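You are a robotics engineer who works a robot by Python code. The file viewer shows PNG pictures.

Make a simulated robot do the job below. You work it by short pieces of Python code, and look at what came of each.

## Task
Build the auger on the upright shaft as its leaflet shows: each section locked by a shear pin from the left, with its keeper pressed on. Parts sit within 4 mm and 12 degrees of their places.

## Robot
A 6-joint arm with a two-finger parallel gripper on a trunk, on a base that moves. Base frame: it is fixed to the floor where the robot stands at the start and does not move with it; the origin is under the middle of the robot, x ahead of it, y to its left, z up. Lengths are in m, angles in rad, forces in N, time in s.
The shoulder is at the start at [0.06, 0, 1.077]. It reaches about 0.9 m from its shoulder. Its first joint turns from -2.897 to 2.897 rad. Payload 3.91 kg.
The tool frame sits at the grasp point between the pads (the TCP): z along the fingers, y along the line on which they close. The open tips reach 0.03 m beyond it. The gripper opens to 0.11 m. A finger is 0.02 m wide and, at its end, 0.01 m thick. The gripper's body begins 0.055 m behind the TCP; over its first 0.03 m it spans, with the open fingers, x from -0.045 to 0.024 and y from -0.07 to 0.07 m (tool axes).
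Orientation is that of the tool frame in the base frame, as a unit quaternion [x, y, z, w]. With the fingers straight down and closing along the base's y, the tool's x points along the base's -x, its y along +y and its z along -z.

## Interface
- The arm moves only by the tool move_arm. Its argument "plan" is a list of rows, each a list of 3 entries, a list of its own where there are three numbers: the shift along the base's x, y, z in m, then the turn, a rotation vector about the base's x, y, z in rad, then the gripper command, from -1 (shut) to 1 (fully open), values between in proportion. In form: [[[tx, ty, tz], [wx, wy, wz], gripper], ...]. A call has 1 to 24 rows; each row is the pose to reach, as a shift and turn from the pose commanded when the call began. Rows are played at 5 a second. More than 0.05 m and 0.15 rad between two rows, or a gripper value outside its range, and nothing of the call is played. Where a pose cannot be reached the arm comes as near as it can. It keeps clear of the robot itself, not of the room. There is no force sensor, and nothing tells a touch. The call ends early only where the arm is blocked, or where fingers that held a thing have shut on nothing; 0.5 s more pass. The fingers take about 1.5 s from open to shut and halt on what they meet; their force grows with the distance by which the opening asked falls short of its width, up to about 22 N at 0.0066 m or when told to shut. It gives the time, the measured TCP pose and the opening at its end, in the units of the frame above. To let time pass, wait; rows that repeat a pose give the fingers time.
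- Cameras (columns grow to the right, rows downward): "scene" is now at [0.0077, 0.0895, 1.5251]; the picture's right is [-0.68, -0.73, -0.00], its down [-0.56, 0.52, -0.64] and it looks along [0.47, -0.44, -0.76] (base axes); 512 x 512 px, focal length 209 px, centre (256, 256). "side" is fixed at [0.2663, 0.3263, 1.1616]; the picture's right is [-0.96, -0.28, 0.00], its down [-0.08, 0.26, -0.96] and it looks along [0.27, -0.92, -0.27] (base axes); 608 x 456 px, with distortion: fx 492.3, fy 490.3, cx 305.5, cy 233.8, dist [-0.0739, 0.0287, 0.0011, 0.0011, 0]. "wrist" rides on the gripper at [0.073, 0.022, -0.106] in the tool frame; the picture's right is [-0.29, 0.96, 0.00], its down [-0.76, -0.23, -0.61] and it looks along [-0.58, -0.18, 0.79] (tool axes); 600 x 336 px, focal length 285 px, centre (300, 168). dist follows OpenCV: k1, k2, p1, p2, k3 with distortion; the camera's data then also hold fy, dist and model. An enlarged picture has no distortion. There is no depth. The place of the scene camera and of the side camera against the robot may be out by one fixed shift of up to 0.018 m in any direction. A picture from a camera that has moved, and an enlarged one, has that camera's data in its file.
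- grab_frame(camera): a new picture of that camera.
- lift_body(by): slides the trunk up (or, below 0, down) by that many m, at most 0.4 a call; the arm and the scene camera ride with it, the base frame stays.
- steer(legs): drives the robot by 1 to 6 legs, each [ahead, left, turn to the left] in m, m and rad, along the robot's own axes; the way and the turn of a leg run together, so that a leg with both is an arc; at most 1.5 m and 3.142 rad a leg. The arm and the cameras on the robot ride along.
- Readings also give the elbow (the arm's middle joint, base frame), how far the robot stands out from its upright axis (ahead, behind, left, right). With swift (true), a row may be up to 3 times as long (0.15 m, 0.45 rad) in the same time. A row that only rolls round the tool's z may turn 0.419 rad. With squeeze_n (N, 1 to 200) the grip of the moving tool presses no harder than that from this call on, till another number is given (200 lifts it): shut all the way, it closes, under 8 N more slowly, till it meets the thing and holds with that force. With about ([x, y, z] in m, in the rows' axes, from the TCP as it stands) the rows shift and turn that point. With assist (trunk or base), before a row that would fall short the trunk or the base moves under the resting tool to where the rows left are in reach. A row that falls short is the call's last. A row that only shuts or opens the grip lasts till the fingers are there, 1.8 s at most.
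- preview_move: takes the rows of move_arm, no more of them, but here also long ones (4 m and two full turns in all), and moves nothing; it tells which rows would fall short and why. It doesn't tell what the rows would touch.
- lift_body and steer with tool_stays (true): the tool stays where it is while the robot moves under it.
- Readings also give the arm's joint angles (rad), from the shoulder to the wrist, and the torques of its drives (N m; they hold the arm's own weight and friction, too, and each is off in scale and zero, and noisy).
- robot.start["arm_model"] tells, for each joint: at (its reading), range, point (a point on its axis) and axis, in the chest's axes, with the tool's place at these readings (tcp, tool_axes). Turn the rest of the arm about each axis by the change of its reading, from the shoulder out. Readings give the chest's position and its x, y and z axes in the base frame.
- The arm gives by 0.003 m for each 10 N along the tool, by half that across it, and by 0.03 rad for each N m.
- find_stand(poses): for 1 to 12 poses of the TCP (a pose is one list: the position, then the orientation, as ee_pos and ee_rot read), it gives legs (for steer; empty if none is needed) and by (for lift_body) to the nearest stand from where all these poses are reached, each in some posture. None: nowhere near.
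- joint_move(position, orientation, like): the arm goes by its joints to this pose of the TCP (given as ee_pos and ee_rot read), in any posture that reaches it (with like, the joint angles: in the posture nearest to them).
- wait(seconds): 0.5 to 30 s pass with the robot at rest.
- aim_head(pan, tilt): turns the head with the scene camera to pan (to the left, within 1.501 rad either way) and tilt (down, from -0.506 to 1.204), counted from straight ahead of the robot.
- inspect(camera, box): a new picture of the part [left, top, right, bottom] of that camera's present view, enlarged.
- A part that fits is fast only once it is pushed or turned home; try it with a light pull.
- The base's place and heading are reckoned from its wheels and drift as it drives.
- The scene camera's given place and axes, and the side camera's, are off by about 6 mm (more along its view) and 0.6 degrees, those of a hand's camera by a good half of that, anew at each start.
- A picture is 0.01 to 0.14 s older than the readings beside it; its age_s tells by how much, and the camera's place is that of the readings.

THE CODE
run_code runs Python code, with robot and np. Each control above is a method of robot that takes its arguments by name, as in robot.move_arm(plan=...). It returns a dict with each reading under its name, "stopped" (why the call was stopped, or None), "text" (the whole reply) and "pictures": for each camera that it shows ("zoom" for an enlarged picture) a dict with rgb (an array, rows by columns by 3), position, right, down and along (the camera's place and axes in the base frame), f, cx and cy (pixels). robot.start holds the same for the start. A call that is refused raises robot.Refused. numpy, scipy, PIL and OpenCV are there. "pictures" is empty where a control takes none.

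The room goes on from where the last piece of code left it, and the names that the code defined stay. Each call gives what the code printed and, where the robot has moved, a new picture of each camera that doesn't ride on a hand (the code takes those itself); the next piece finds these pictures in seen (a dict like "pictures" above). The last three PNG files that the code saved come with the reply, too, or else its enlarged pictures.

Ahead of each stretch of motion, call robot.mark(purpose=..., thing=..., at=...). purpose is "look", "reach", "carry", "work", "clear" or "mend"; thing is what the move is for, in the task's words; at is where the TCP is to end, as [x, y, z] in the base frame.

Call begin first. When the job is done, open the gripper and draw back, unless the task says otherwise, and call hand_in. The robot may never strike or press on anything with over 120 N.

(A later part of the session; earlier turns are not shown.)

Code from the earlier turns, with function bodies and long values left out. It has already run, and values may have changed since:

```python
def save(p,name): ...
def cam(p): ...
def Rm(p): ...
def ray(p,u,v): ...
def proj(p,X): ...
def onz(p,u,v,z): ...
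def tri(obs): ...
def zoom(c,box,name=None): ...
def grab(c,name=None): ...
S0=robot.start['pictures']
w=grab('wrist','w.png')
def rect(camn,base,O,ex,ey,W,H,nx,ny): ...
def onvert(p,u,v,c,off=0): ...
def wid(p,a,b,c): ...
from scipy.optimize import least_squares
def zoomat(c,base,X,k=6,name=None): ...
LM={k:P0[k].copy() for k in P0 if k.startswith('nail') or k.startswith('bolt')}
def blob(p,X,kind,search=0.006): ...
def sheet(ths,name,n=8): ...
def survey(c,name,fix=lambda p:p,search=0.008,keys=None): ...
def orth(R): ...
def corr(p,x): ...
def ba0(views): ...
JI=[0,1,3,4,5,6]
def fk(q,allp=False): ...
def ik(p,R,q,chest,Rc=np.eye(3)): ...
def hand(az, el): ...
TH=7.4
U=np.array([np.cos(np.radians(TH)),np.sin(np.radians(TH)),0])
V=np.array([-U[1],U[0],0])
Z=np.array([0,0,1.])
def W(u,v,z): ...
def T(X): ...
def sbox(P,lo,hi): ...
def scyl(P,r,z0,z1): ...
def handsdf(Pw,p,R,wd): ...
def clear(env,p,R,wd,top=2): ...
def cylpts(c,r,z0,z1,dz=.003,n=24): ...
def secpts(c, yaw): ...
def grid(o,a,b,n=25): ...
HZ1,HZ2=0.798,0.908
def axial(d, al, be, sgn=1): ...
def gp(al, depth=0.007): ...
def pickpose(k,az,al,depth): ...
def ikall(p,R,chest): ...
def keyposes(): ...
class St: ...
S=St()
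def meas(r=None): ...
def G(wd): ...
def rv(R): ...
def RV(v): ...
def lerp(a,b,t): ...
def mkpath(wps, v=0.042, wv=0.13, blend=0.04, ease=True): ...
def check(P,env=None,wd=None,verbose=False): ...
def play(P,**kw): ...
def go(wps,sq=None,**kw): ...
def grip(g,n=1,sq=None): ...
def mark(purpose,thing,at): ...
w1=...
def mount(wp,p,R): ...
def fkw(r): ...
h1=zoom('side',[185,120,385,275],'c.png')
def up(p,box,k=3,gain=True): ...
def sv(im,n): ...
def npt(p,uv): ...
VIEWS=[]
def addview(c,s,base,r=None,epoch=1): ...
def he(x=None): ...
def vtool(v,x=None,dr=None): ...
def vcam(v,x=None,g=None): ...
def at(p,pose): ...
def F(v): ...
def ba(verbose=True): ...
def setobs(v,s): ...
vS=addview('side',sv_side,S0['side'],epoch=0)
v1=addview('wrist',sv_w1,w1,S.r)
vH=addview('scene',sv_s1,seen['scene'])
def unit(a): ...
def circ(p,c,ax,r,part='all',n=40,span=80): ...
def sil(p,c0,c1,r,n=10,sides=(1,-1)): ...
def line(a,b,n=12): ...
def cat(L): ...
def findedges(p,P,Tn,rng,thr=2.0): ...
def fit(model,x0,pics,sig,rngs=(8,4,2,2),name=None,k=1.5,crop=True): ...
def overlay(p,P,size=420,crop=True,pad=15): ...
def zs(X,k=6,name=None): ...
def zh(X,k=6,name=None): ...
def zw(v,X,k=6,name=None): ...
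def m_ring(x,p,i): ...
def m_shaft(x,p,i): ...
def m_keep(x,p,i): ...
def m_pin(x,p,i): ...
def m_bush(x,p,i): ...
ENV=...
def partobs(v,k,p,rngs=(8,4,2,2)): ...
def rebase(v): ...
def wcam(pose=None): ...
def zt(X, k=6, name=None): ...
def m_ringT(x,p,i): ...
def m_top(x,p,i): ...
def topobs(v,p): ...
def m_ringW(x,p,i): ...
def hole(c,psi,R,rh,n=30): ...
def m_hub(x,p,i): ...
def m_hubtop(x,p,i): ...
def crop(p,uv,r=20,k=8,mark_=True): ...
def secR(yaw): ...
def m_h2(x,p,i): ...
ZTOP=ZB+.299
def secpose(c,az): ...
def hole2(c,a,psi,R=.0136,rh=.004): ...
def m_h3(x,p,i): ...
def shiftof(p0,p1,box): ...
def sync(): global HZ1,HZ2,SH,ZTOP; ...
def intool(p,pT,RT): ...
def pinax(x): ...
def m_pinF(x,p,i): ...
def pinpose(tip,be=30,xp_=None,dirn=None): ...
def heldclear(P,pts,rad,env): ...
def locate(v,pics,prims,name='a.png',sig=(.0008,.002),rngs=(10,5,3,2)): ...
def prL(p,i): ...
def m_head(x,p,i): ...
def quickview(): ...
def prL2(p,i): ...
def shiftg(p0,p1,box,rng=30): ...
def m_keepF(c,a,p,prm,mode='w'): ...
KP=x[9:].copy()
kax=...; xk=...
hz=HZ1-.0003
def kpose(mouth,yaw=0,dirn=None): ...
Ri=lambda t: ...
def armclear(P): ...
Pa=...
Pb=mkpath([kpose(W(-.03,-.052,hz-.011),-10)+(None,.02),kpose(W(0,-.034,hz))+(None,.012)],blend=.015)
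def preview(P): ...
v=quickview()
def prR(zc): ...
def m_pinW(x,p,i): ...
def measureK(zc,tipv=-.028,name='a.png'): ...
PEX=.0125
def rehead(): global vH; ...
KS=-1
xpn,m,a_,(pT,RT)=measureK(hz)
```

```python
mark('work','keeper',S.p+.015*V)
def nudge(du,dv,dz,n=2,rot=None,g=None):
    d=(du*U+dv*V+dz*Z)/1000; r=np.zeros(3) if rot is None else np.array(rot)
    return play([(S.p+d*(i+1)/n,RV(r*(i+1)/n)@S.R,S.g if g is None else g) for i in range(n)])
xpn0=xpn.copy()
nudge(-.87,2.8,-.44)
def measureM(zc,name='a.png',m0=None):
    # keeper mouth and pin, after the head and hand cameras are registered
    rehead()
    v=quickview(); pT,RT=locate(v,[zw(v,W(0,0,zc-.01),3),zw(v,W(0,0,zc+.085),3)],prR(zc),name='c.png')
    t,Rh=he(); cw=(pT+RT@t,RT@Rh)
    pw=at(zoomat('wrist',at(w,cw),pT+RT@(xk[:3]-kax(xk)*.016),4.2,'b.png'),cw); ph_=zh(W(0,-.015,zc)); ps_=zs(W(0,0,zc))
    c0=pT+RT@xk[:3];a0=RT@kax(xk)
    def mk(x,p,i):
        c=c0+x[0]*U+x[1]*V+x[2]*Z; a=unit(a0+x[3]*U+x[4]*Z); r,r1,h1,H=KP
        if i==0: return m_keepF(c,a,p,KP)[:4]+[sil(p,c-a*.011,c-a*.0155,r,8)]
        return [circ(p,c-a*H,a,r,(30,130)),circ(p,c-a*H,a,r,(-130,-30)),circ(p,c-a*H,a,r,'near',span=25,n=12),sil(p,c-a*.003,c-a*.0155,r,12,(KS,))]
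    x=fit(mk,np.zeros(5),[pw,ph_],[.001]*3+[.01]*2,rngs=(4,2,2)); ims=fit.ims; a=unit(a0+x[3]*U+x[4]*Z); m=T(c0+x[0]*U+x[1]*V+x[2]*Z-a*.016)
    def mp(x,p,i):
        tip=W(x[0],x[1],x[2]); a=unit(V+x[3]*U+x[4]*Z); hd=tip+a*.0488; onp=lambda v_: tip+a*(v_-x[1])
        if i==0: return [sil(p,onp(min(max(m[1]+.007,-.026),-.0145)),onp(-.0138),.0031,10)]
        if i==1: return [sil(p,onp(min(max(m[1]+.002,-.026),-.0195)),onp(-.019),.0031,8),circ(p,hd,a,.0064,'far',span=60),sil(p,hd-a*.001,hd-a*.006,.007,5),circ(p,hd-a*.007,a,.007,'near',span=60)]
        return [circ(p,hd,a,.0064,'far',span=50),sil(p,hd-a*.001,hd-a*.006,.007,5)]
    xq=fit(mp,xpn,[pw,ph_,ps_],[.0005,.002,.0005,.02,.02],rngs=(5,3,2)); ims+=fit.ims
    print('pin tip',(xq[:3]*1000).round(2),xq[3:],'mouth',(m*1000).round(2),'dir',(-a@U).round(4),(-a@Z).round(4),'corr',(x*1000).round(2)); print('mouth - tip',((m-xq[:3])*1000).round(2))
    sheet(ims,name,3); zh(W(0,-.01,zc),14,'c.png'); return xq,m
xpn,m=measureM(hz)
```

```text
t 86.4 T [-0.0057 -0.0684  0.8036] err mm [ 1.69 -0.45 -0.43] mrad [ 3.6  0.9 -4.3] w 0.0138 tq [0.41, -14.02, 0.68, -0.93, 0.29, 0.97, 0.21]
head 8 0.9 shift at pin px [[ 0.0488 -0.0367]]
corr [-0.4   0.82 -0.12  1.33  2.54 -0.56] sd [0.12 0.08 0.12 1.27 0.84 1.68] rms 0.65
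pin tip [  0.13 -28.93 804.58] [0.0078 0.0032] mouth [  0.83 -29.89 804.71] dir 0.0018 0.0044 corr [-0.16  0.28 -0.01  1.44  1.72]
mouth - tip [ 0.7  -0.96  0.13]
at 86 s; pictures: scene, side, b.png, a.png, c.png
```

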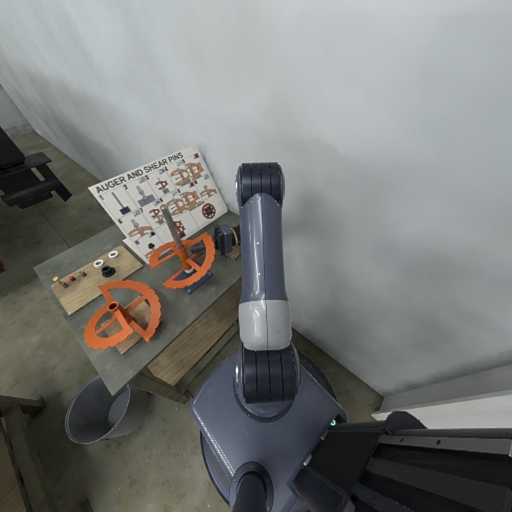

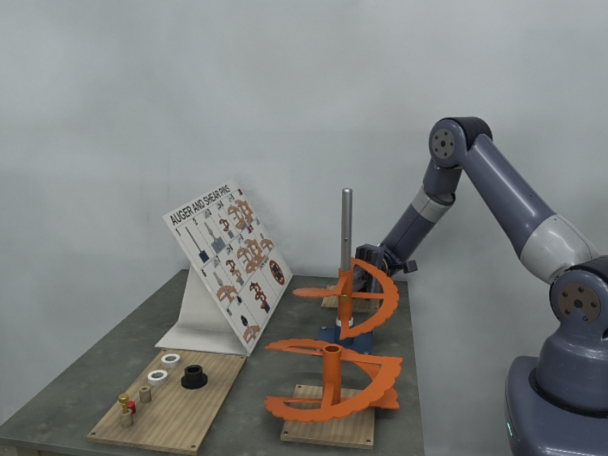

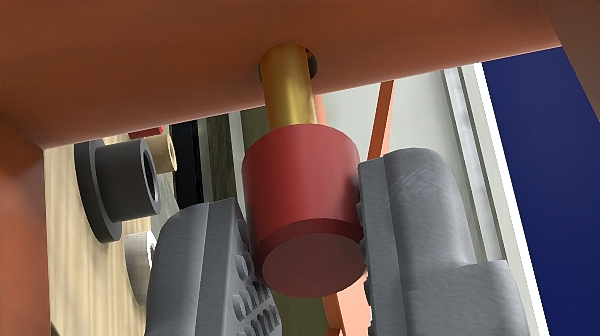

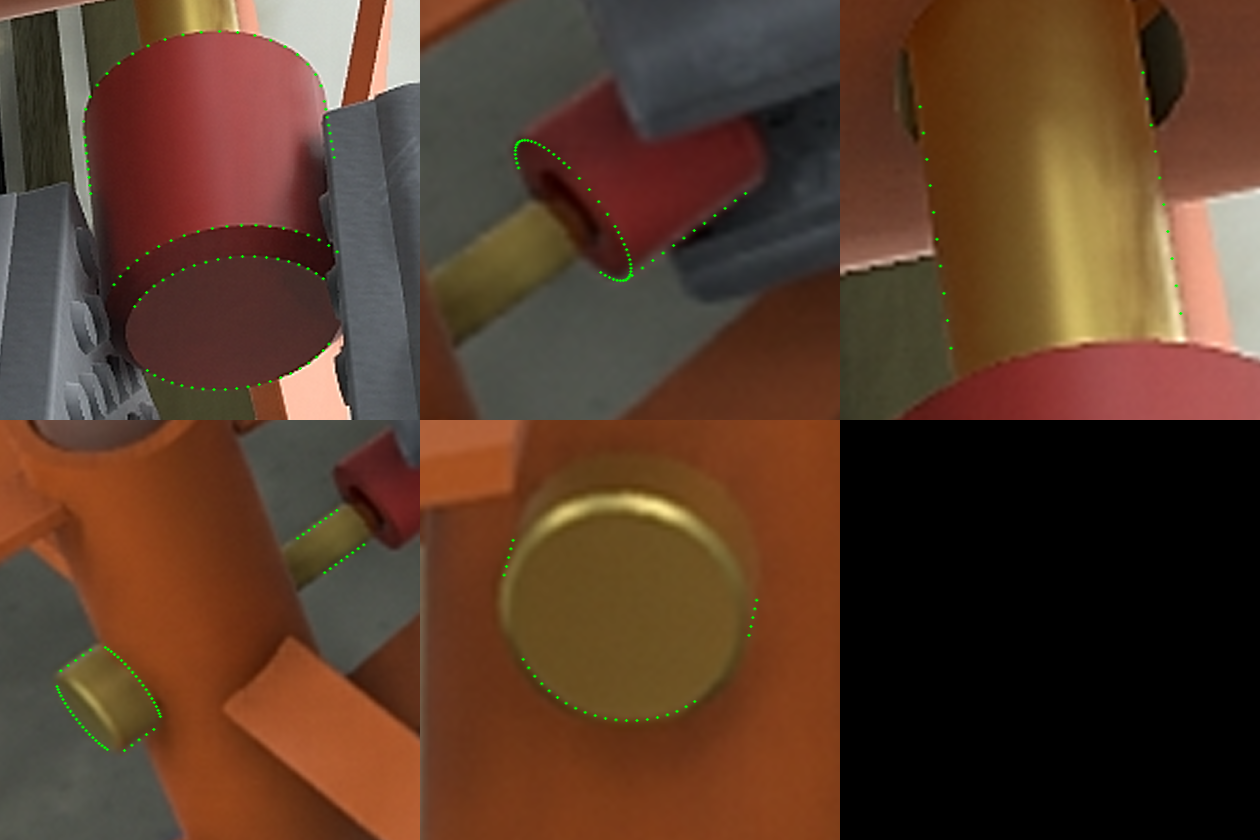

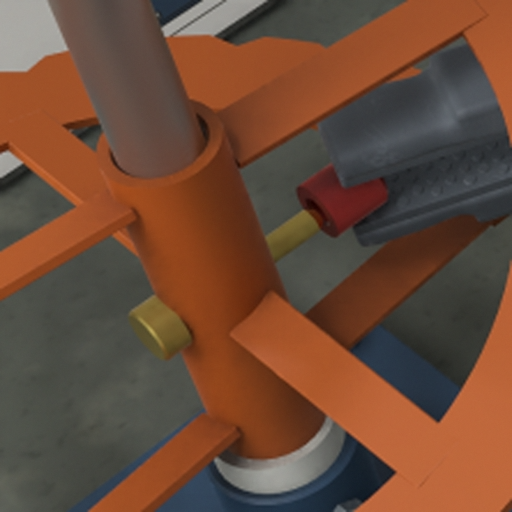

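```python
nudge(-.65,2.0,-.08)
xpn,m=measureM(hz)
```

```text
t 87.3 T [-0.0078 -0.0652  0.8042] err mm [0.19 0.55 0.25] mrad [ 3.6  0.9 -4.3] w 0.0138 tq [0.68, -13.53, 0.58, -0.88, 0.41, 0.89, 0.24]
head 8 1.0 shift at pin px [[-0.0053  0.0677]]
corr [ 0.02  0.81 -1.11  1.45  1.65 -0.05] sd [0.12 0.08 0.12 1.25 0.86 1.71] rms 0.71
pin tip [  0.19 -28.97 804.48] [0.0065 0.0049] mouth [ -0.27 -27.94 804.26] dir 0.0026 0.005 corr [-0.16  0.27 -0.01  1.12  1.61]
mouth - tip [-0.46  1.03 -0.22]
at 87 s; pictures: scene, side, b.png, a.png, c.png
```

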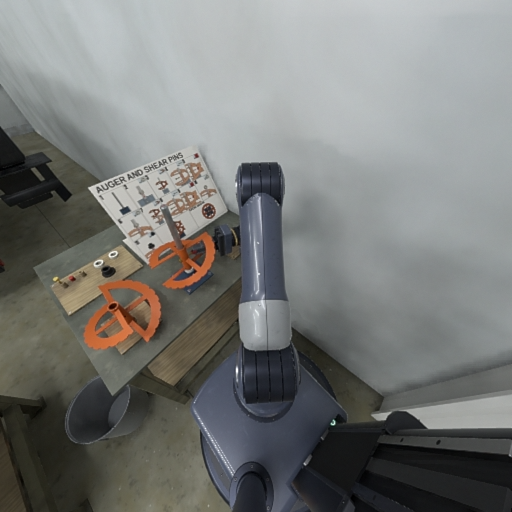

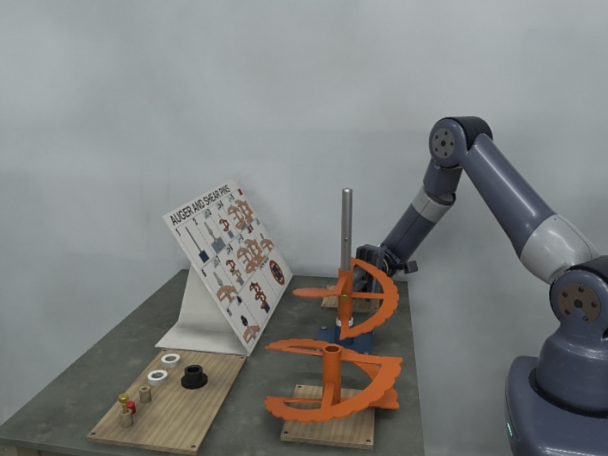

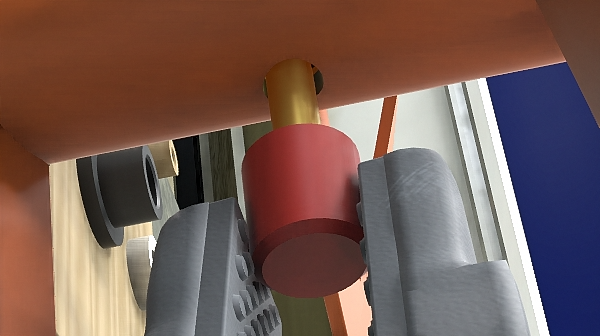

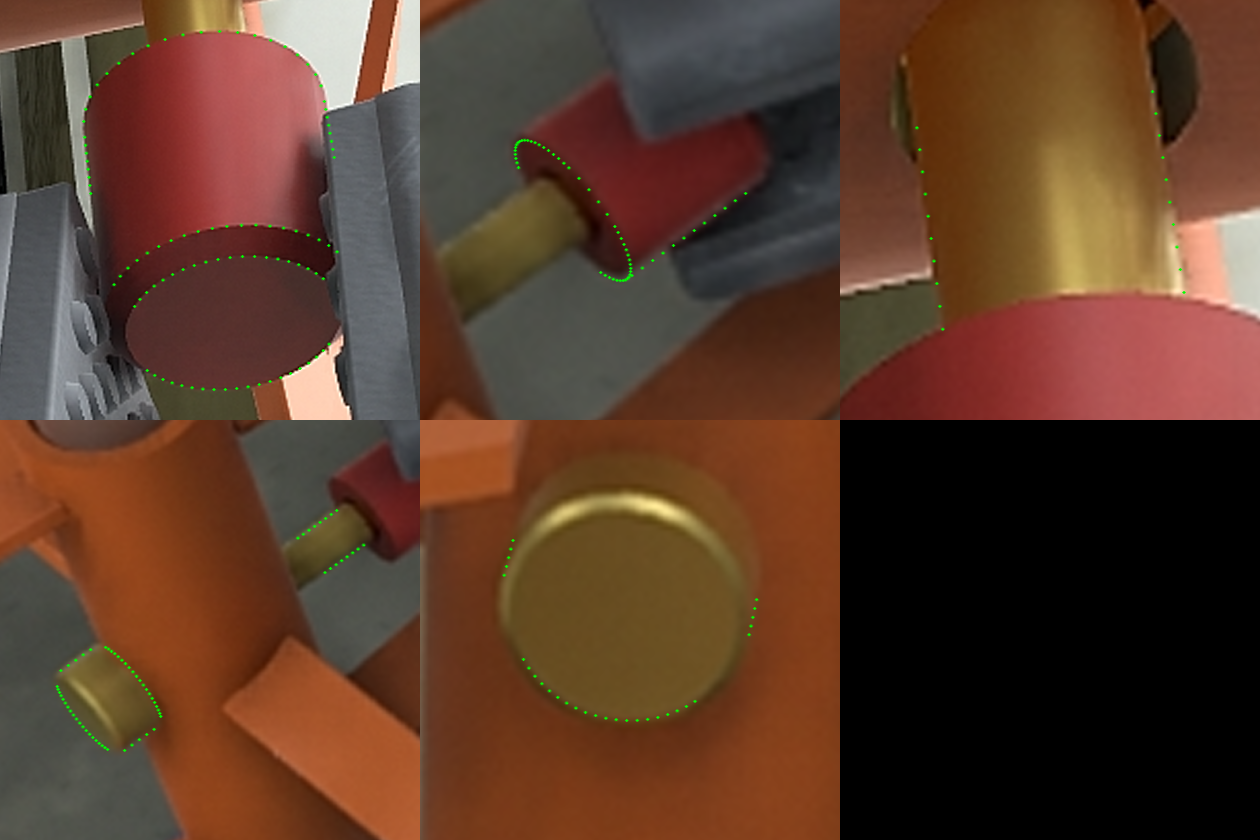

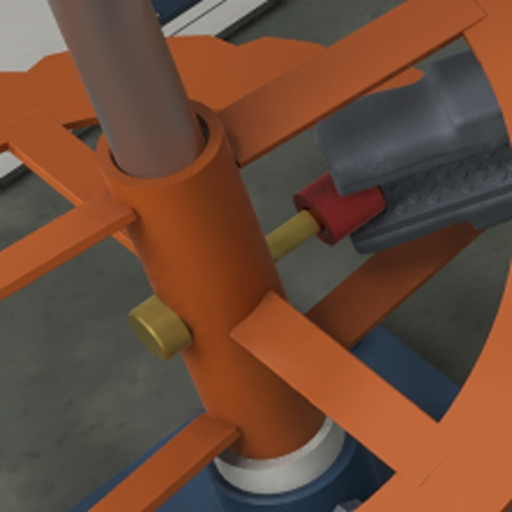

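```python
nudge(.35,3.2,.3,n=3)
xpn,m=measureM(hz)
```

```text
t 88.1 T [-0.0069 -0.0623  0.8039] err mm [ 0.75  0.33 -0.35] mrad [ 3.6  0.9 -4.3] w 0.0138 tq [0.53, -14.13, 1.02, -0.9, 0.35, 0.97, 0.22]
head 8 1.0 shift at pin px [[-0.107   0.0438]]
corr [-0.43  0.4  -0.36  2.11  2.37  0.15] sd [0.11 0.07 0.11 1.21 0.86 1.69] rms 0.61
pin tip [  0.7  -28.61 804.44] [-0.0049  0.0059] mouth [  0.17 -24.61 804.57] dir 0.0026 0.0047 corr [-0.17  0.27 -0.02  0.69  1.86]
mouth - tip [-0.53  4.    0.13]
at 88 s; pictures: scene, side, b.png, a.png, c.png
```

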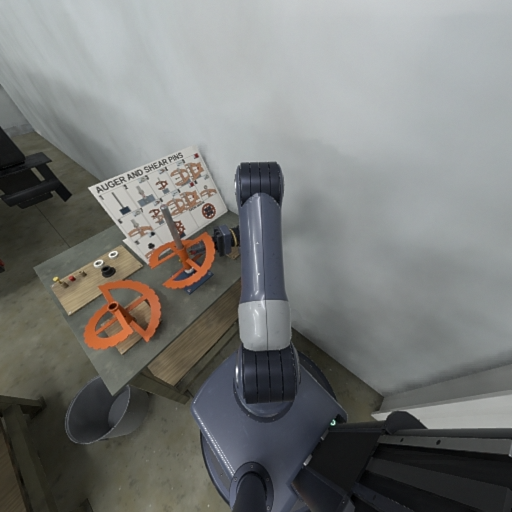

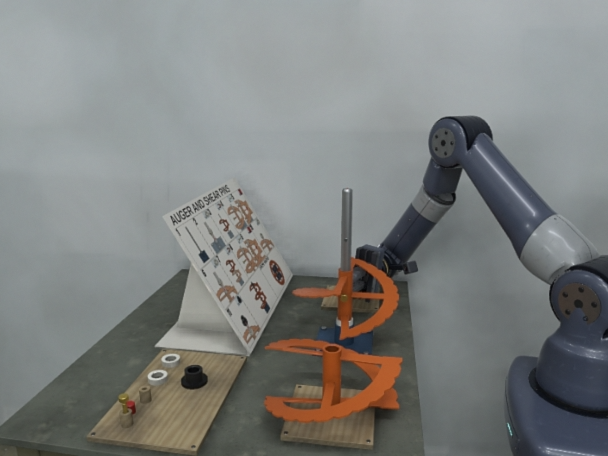

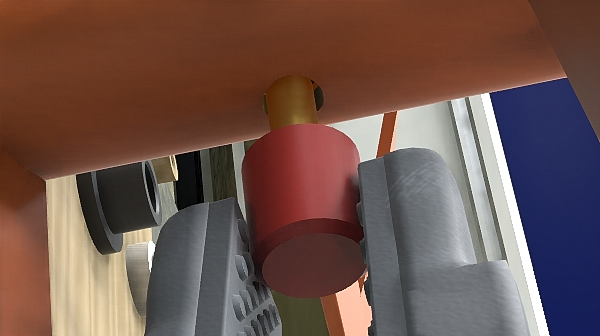

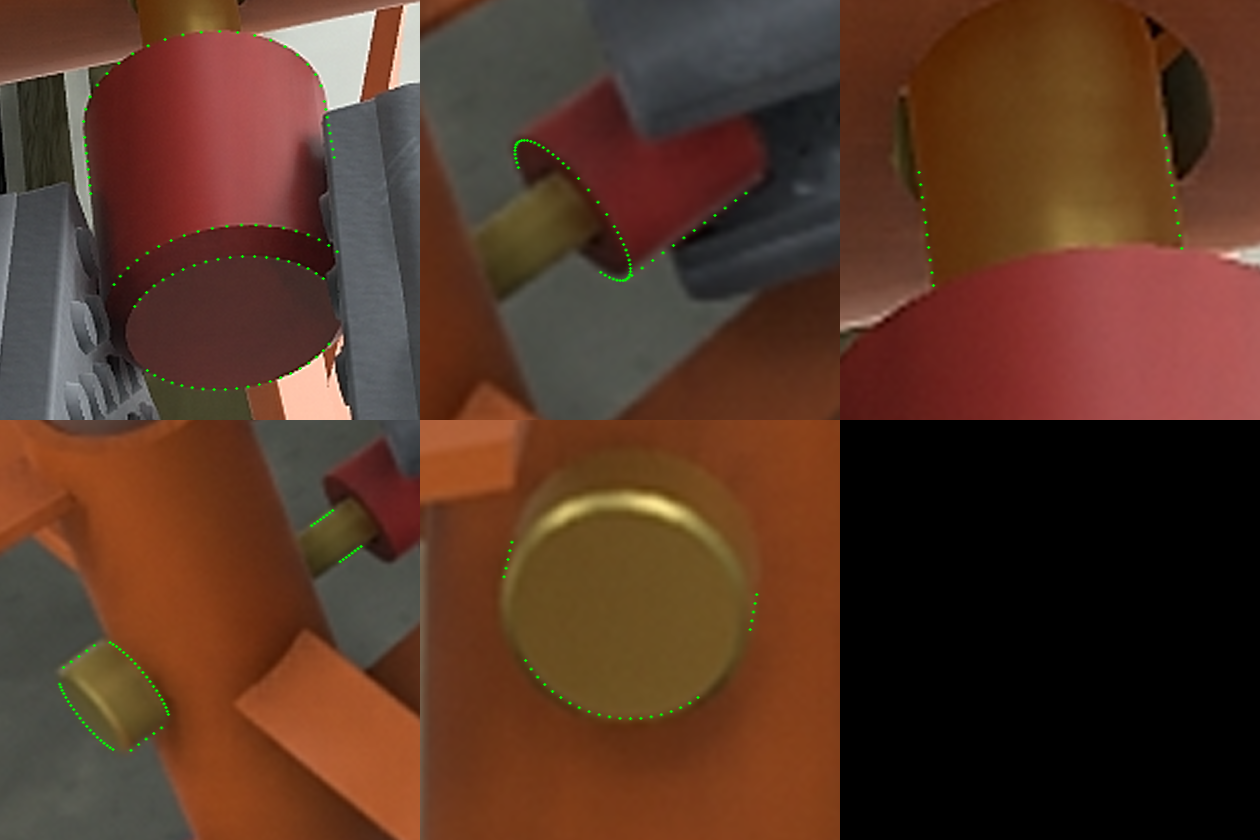

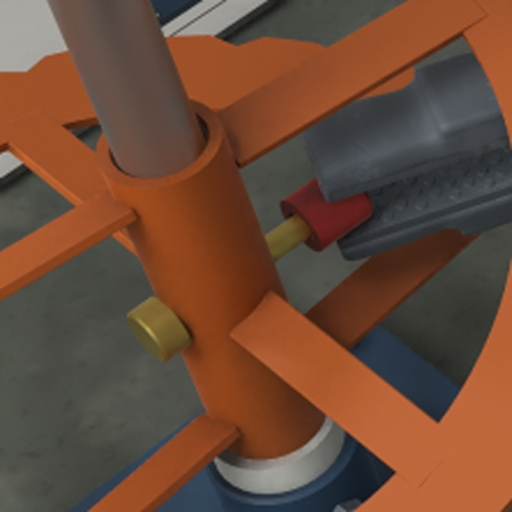

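```python
nudge(.15,7.0,0.0,n=5)
xpn,m=measureM(hz)
```

```text
t 89.5 T [-0.0066 -0.0548  0.8035] err mm [ 0.8   0.86 -0.75] mrad [ 3.6  0.9 -4.3] w 0.0138 tq [0.35, -13.19, 0.54, -1.32, 0.42, 1.05, 0.1]
head 8 1.0 shift at pin px [[ 0.0634 -0.0654]]
corr [-1.15  0.32  0.79  1.08  1.47  0.52] sd [0.1  0.07 0.1  1.15 0.85 1.7 ] rms 0.62
pin tip [  2.42 -28.3  804.77] [-0.0416 -0.0011] mouth [  0.39 -17.56 804.88] dir 0.0019 0.0041 corr [-0.17  0.27 -0.02  1.59  1.85]
mouth - tip [-2.03 10.74  0.11]
at 90 s; pictures: scene, side, b.png, a.png, c.png
```

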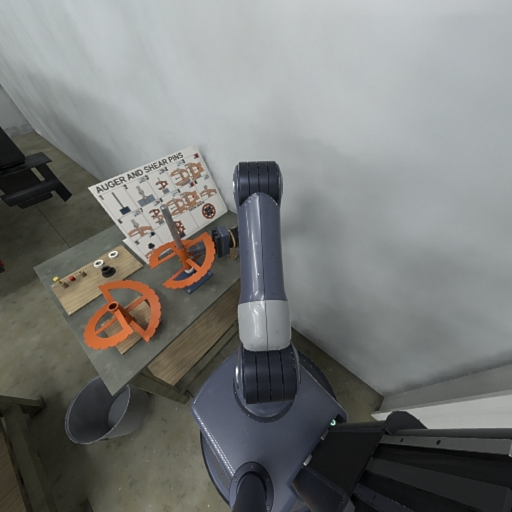

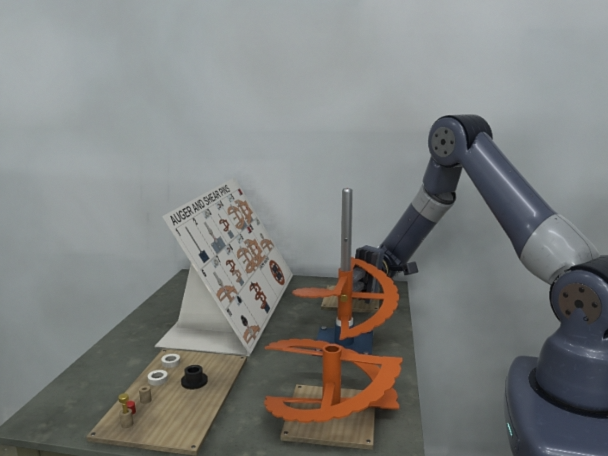

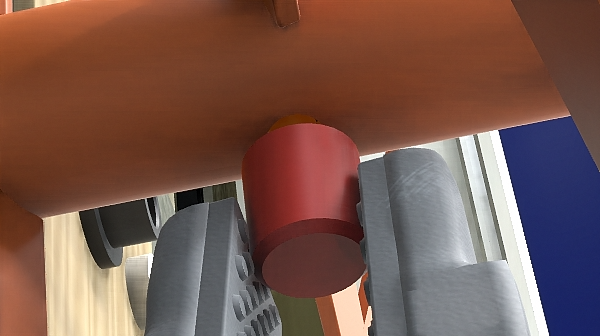

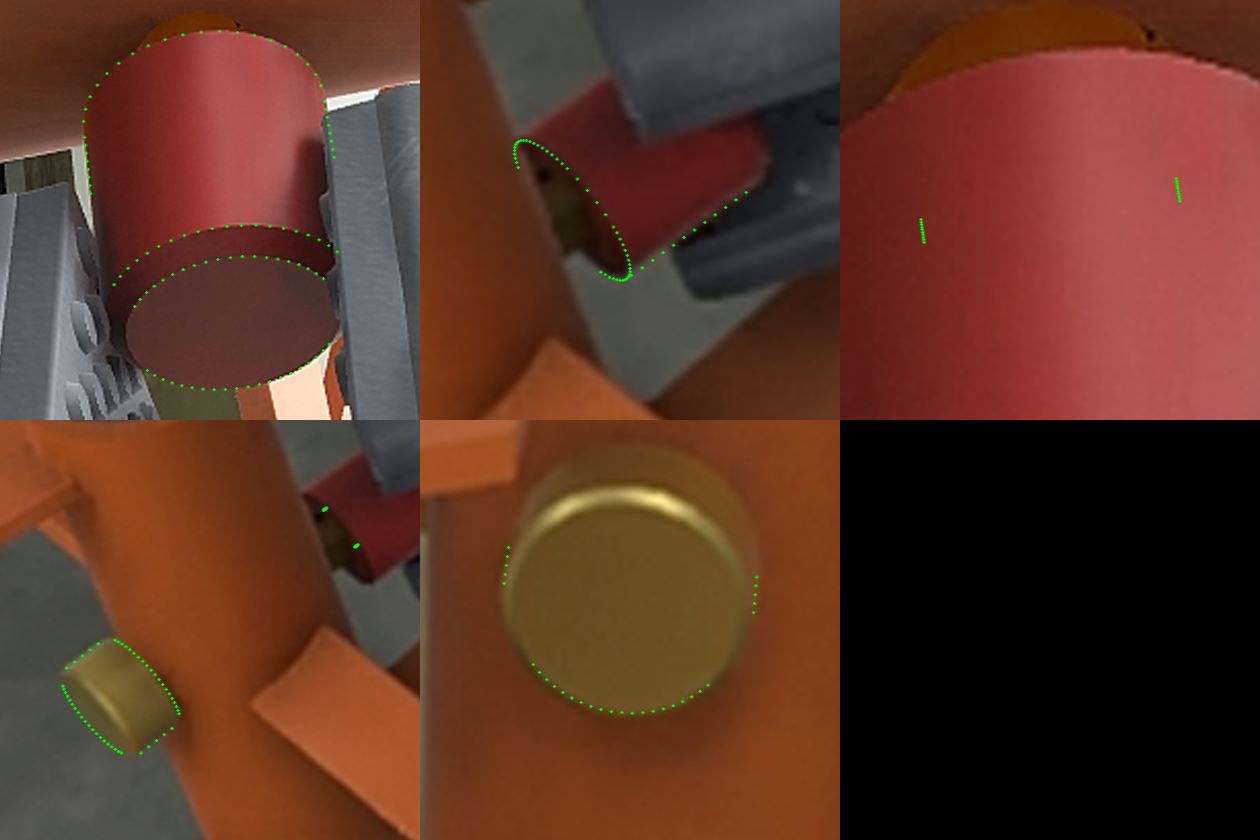

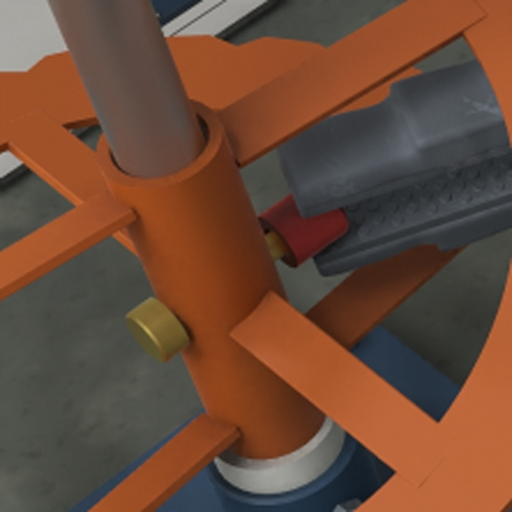

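```python
def headv(zc,v0=.0205):
    ph_=zh(W(0,0,zc)); ps_=zs(W(0,0,zc))
    def mp(x,p,i):
        hd=W(*x);a=V
        if i==0: return [circ(p,hd,a,.0064,'far',span=60),sil(p,hd-a*.001,hd-a*.006,.007,5),circ(p,hd-a*.007,a,.007,'near',span=60)]
        return [circ(p,hd,a,.0066,'far',span=50),sil(p,hd-a*.001,hd-a*.006,.007,5)]
    x=fit(mp,[.0004,v0,zc-.0003],[ph_,ps_],[.0003,.003,.0003],rngs=(6,3,2)); print('pin head',(x*1000).round(2),round(fit.rms,2)); return x
headv(hz)
nudge(0,3.0,0,n=3)
headv(hz,.022); zh(W(0,-.01,hz),14,'a.png'); zt(xk[:3]-kax(xk)*.025,3,'b.png');
```

```text
pin head [  0.44  20.48 804.93] 0.45
t 90.4 T [-0.0077 -0.0512  0.8031] err mm [-0.32  1.29 -1.15] mrad [ 3.6  0.9 -4.3] w 0.0138 tq [0.53, -13.44, 0.64, -1.15, 0.31, 0.98, 0.19]
pin head [  0.14  23.61 804.96] 0.43
at 90 s; pictures: scene, side, a.png, b.png
```

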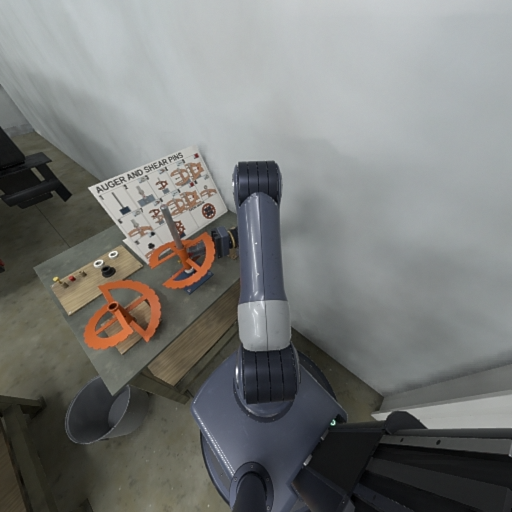

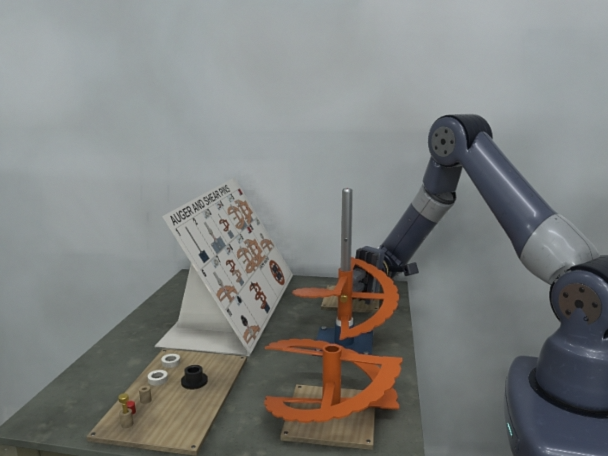

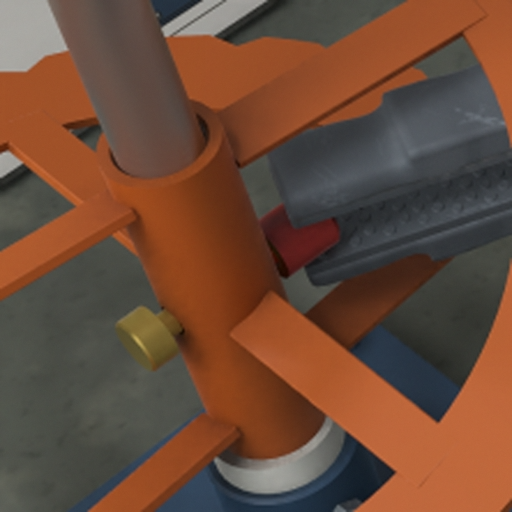

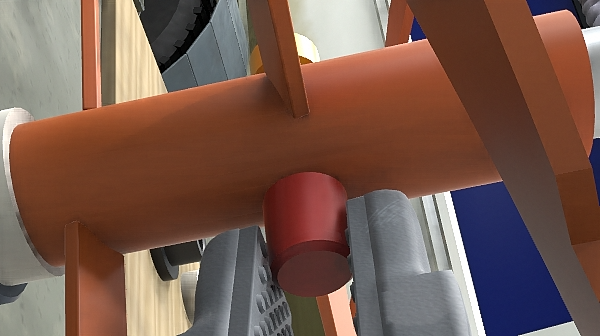

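```python
nudge(0,-3.0,0,n=3)
x=headv(hz,.022); zh(W(0,-.01,hz),14,'a.png'); q0=zt(xk[:3]-kax(xk)*.025,3,'b.png')
if x[1]<.0215:
    nudge(0,-2.5,0,n=3); x=headv(hz,.0205); zh(W(0,-.01,hz),14,'a.png'); q1=zt(xk[:3]-kax(xk)*.025,3,'c.png')
```

```text
t 91.5 T [-0.0064 -0.0552  0.804 ] err mm [ 1.1   0.46 -0.25] mrad [ 3.6  0.9 -4.3] w 0.0138 tq [0.88, -13.55, 0.35, -1.44, 0.18, 1.13, 0.22]
pin head [  0.36  23.2  805.  ] 0.5
at 91 s; pictures: scene, side, a.png, b.png
```

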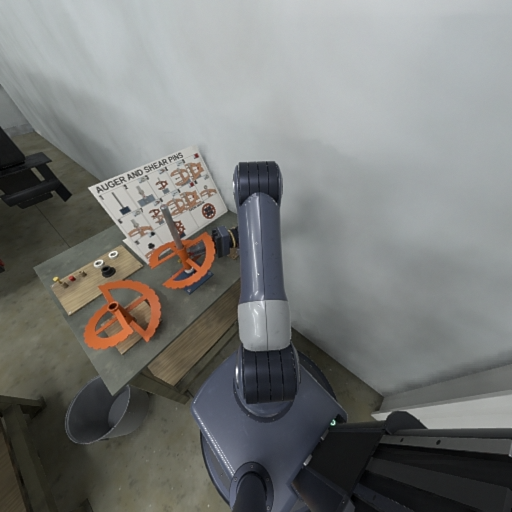

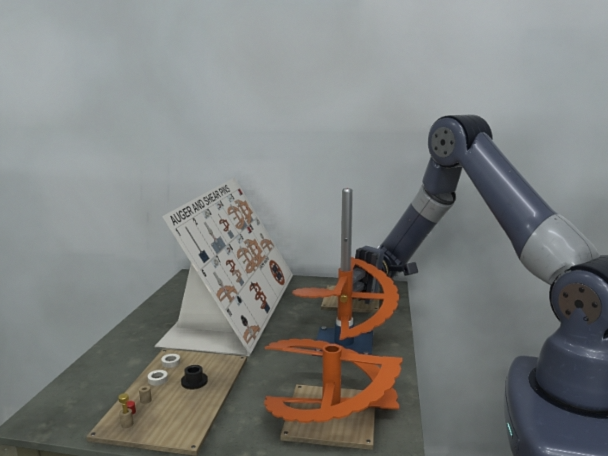

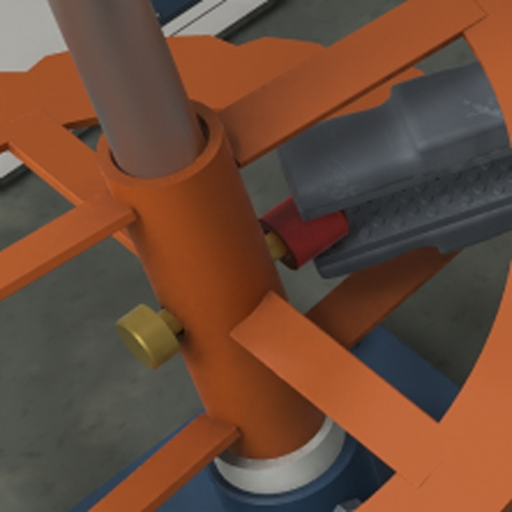

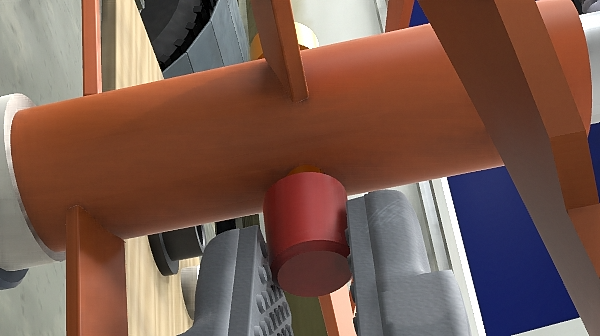

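```python
ch=np.array(S.r['chest position']);print(ch)
def pinchpose(zc,el,flip,gz=.021,gx=0,vc=-.0062):
    R=hand(TH,el)@(RV([0,0,np.pi]) if flip else np.eye(3)); return W(0,vc,zc)-R@np.array([gx,0,gz]),R
E2={k:v for k,v in ENV.items() if k!='pinL'}
for flip in (0,1):
    for el in (20,25,30,35,40,45,48):
        p,R=pinchpose(hz,el,flip); print(flip,el,clear(E2,p,R,.068,3),[np.round(q[JI],2) for q in ikall(p,R,ch)])
for flip in (0,1):
    for el in (30,35,40,45):
        p,R=pinchpose(hz+.11,el,flip); print(flip,el,[np.round(q[JI],2) for q in ikall(p,R,ch)])
```

```text
[-0.0373 -0.5036  0.8662]
0 20 [(-9.7, 'sec1', 'body'), (-8.4, 'sec1', 'fing'), (10.2, 'sec1', 'hous')] [array([ 0.33,  0.45,  2.34,  2.59,  0.91, -2.95]), array([ 0.33,  0.44,  2.34, -0.55, -0.91,  0.19])]
0 25 [(-6.6, 'sec1', 'fing'), (-5.6, 'sec1', 'body'), (14.4, 'sec1', 'hous')] [array([ 0.31,  0.38,  2.32,  2.53,  0.74, -2.86]), array([ 0.31,  0.37,  2.32, -0.61, -0.74,  0.28])]
0 30 [(-3.6, 'sec1', 'fing'), (-0.9, 'sec1', 'body'), (14.5, 'hub1', 'tip')] [array([ 0.3 ,  0.32,  2.28,  2.44,  0.58, -2.75]), array([ 0.3 ,  0.32,  2.28, -0.71, -0.58,  0.4 ])]
0 35 [(-1.1, 'sec1', 'fing'), (3.0, 'sec1', 'body'), (14.5, 'hub1', 'tip')] [array([ 0.28,  0.28,  2.24,  2.27,  0.44, -2.57]), array([ 0.28,  0.28,  2.24, -0.87, -0.44,  0.58])]
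0 40 [(1.1, 'sec1', 'fing'), (7.9, 'sec1', 'body'), (14.5, 'hub1', 'tip')] [array([ 0.26,  0.25,  2.19,  1.99,  0.32, -2.26]), array([ 0.26,  0.25,  2.19, -1.15, -0.32,  0.88])]
0 45 [(3.3, 'sec1', 'fing'), (12.9, 'sec1', 'body'), (13.1, 'shaft', 'box')] [array([ 0.24,  0.23,  2.14,  1.51,  0.26, -1.77]), array([ 0.24,  0.23,  2.14, -1.63, -0.26,  1.37])]
0 48 [(2.0, 'sec1', 'fing'), (8.5, 'shaft', 'box'), (14.5, 'hub1', 'tip')] [array([ 0.23,  0.23,  2.11,  1.17,  0.26, -1.43]), array([ 0.23,  0.23,  2.11, -1.97, -0.26,  1.72])]
1 20 [(-10.3, 'sec1', 'box'), (-9.7, 'sec1', 'body'), (-8.4, 'sec1', 'fing')] [array([0.33, 0.44, 2.34, 2.59, 0.91, 0.2 ]), array([ 0.33,  0.44,  2.34, -0.55, -0.91, -2.95])]
1 25 [(-10.0, 'sec1', 'box'), (-6.6, 'sec1', 'fing'), (-5.6, 'sec1', 'body')] [array([0.31, 0.38, 2.32, 2.53, 0.74, 0.28]), array([ 0.31,  0.37,  2.32, -0.61, -0.74, -2.86])]
1 30 [(-6.7, 'sec1', 'box'), (-3.6, 'sec1', 'fing'), (-0.9, 'sec1', 'body')] [array([0.3 , 0.32, 2.28, 2.44, 0.58, 0.4 ]), array([ 0.3 ,  0.32,  2.28, -0.71, -0.58, -2.75])]
1 35 [(-1.5, 'sec1', 'box'), (-1.1, 'sec1', 'fing'), (3.0, 'sec1', 'body')] [array([0.28, 0.28, 2.24, 2.27, 0.44, 0.58]), array([ 0.28,  0.28,  2.24, -0.87, -0.44, -2.57])]
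1 40 [(1.1, 'sec1', 'fing'), (3.1, 'sec1', 'box'), (7.9, 'sec1', 'body')] [array([0.26, 0.25, 2.19, 1.99, 0.32, 0.88]), array([ 0.26,  0.25,  2.19, -1.15, -0.32, -2.26])]
1 45 [(3.3, 'sec1', 'fing'), (8.5, 'sec1', 'box'), (10.6, 'shaft', 'camr')] [array([0.24, 0.23, 2.14, 1.51, 0.26, 1.37]), array([ 0.24,  0.23,  2.14, -1.63, -0.26, -1.77])]
1 48 [(2.0, 'sec1', 'fing'), (4.6, 'shaft', 'camr'), (12.3, 'sec1', 'box')] [array([0.23, 0.23, 2.11, 1.17, 0.26, 1.72]), array([ 0.23,  0.23,  2.11, -1.97, -0.26, -1.43])]
0 30 [array([ 0.3 , -0.02,  2.14,  1.54,  0.36, -1.76]), array([ 0.3 , -0.02,  2.14, -1.6 , -0.37,  1.38])]
0 35 [array([ 0.28, -0.03,  2.09,  1.13,  0.37, -1.35]), array([ 0.28, -0.03,  2.09, -2.01, -0.37,  1.79])]
0 40 [array([ 0.26, -0.02,  2.03,  0.8 ,  0.42, -1.01]), array([ 0.26, -0.02,  2.03, -2.34, -0.42,  2.13])]
0 45 [array([ 0.24, -0.01,  1.97,  0.56,  0.5 , -0.77]), array([ 0.24, -0.01,  1.97, -2.58, -0.5 ,  2.37])]
1 30 [array([ 0.3 , -0.02,  2.14,  1.54,  0.37,  1.39]), array([ 0.3 , -0.02,  2.14, -1.6 , -0.37, -1.76])]
1 35 [array([ 0.28, -0.03,  2.09,  1.13,  0.37,  1.79]), array([ 0.28, -0.03,  2.09, -2.01, -0.37, -1.35])]
1 40 [array([ 0.26, -0.02,  2.03,  0.8 ,  0.42,  2.13]), array([ 0.26, -0.02,  2.03, -2.34, -0.42, -1.01])]
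1 45 [array([ 0.24, -0.01,  1.97,  0.56,  0.5 ,  2.37]), array([ 0.24, -0.01,  1.97, -2.58, -0.5 , -0.77])]
at 91 s; pictures: none, as the robot has not moved
```

```python
def helix(c,yaw,r,h,dz,f0,f1,k=0,n=30):
    f=np.radians(np.linspace(f0,f1,n)); a=f+k*np.pi+np.radians(yaw)
    P=np.c_[r*np.cos(a),r*np.sin(a),-h+2*h*f/np.pi+dz]; Tn=np.c_[-r*np.sin(a),r*np.cos(a),np.full(n,2*h/np.pi)]; return P+c,Tn/np.linalg.norm(Tn,axis=1)[:,None]
def spoke(c,yaw,f,s,dz,h,k=0,tilt=.3):
    a=np.radians(f+yaw)+k*np.pi; d=np.array([np.cos(a),np.sin(a),0]); e=np.cross(Z,d); o=c+Z*(-h+2*h*f/180+dz+s*tilt)+e*s; return line(o+d*.018,o+d*.072)
c=W(0,0,hz); pics=[zs(c-.02*U,4.5),zh(c-.02*U,6)]
def m_fl(x,p,i): return [helix(c,TH+90+x[3],x[0],x[1],x[2],15,165,n=60)]
x=fit(m_fl,[.076,.042,.0015,0],pics,[.004,.003,.001,.5]);print(x)
sheet([overlay(p,cat(m_fl(x,p,0)+[spoke(c,TH+90,f,s,.0015,x[1]) for f in (5,90,175) for s in (-.007,.007)]+[helix(c,TH+90,.1,x[1],.0015,0,180,n=60)])[0],700) for p in pics],'a.png',2)
def boxedges(lo,hi):
    import itertools
    C=np.array(list(itertools.product(*zip(lo,hi)))); return [line(a,b,14) for i,a in enumerate(C) for b in C[i+1:] if (a!=b).sum()==1]
def fingers(p,R,wd):
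    E=[]
    for s in (1,-1): E+=boxedges([-.01,s*wd/2,0],[.01,s*(wd/2+.01),.03])+boxedges([-.012,s*wd/2,-.055],[.012,s*(wd/2+.017),0.002])
    return p+cat(E)[0]@R.T
sheet([overlay(F(vS)(h1),fingers(*vtool(v1),.0597),700),overlay(at(w1,he()),fingers(np.zeros(3),np.eye(3),.0597),700)],'b.png',2)
```

```text
[ 0.0729  0.0417  0.0018 -0.0291]
at 91 s; pictures: a.png, b.png
```

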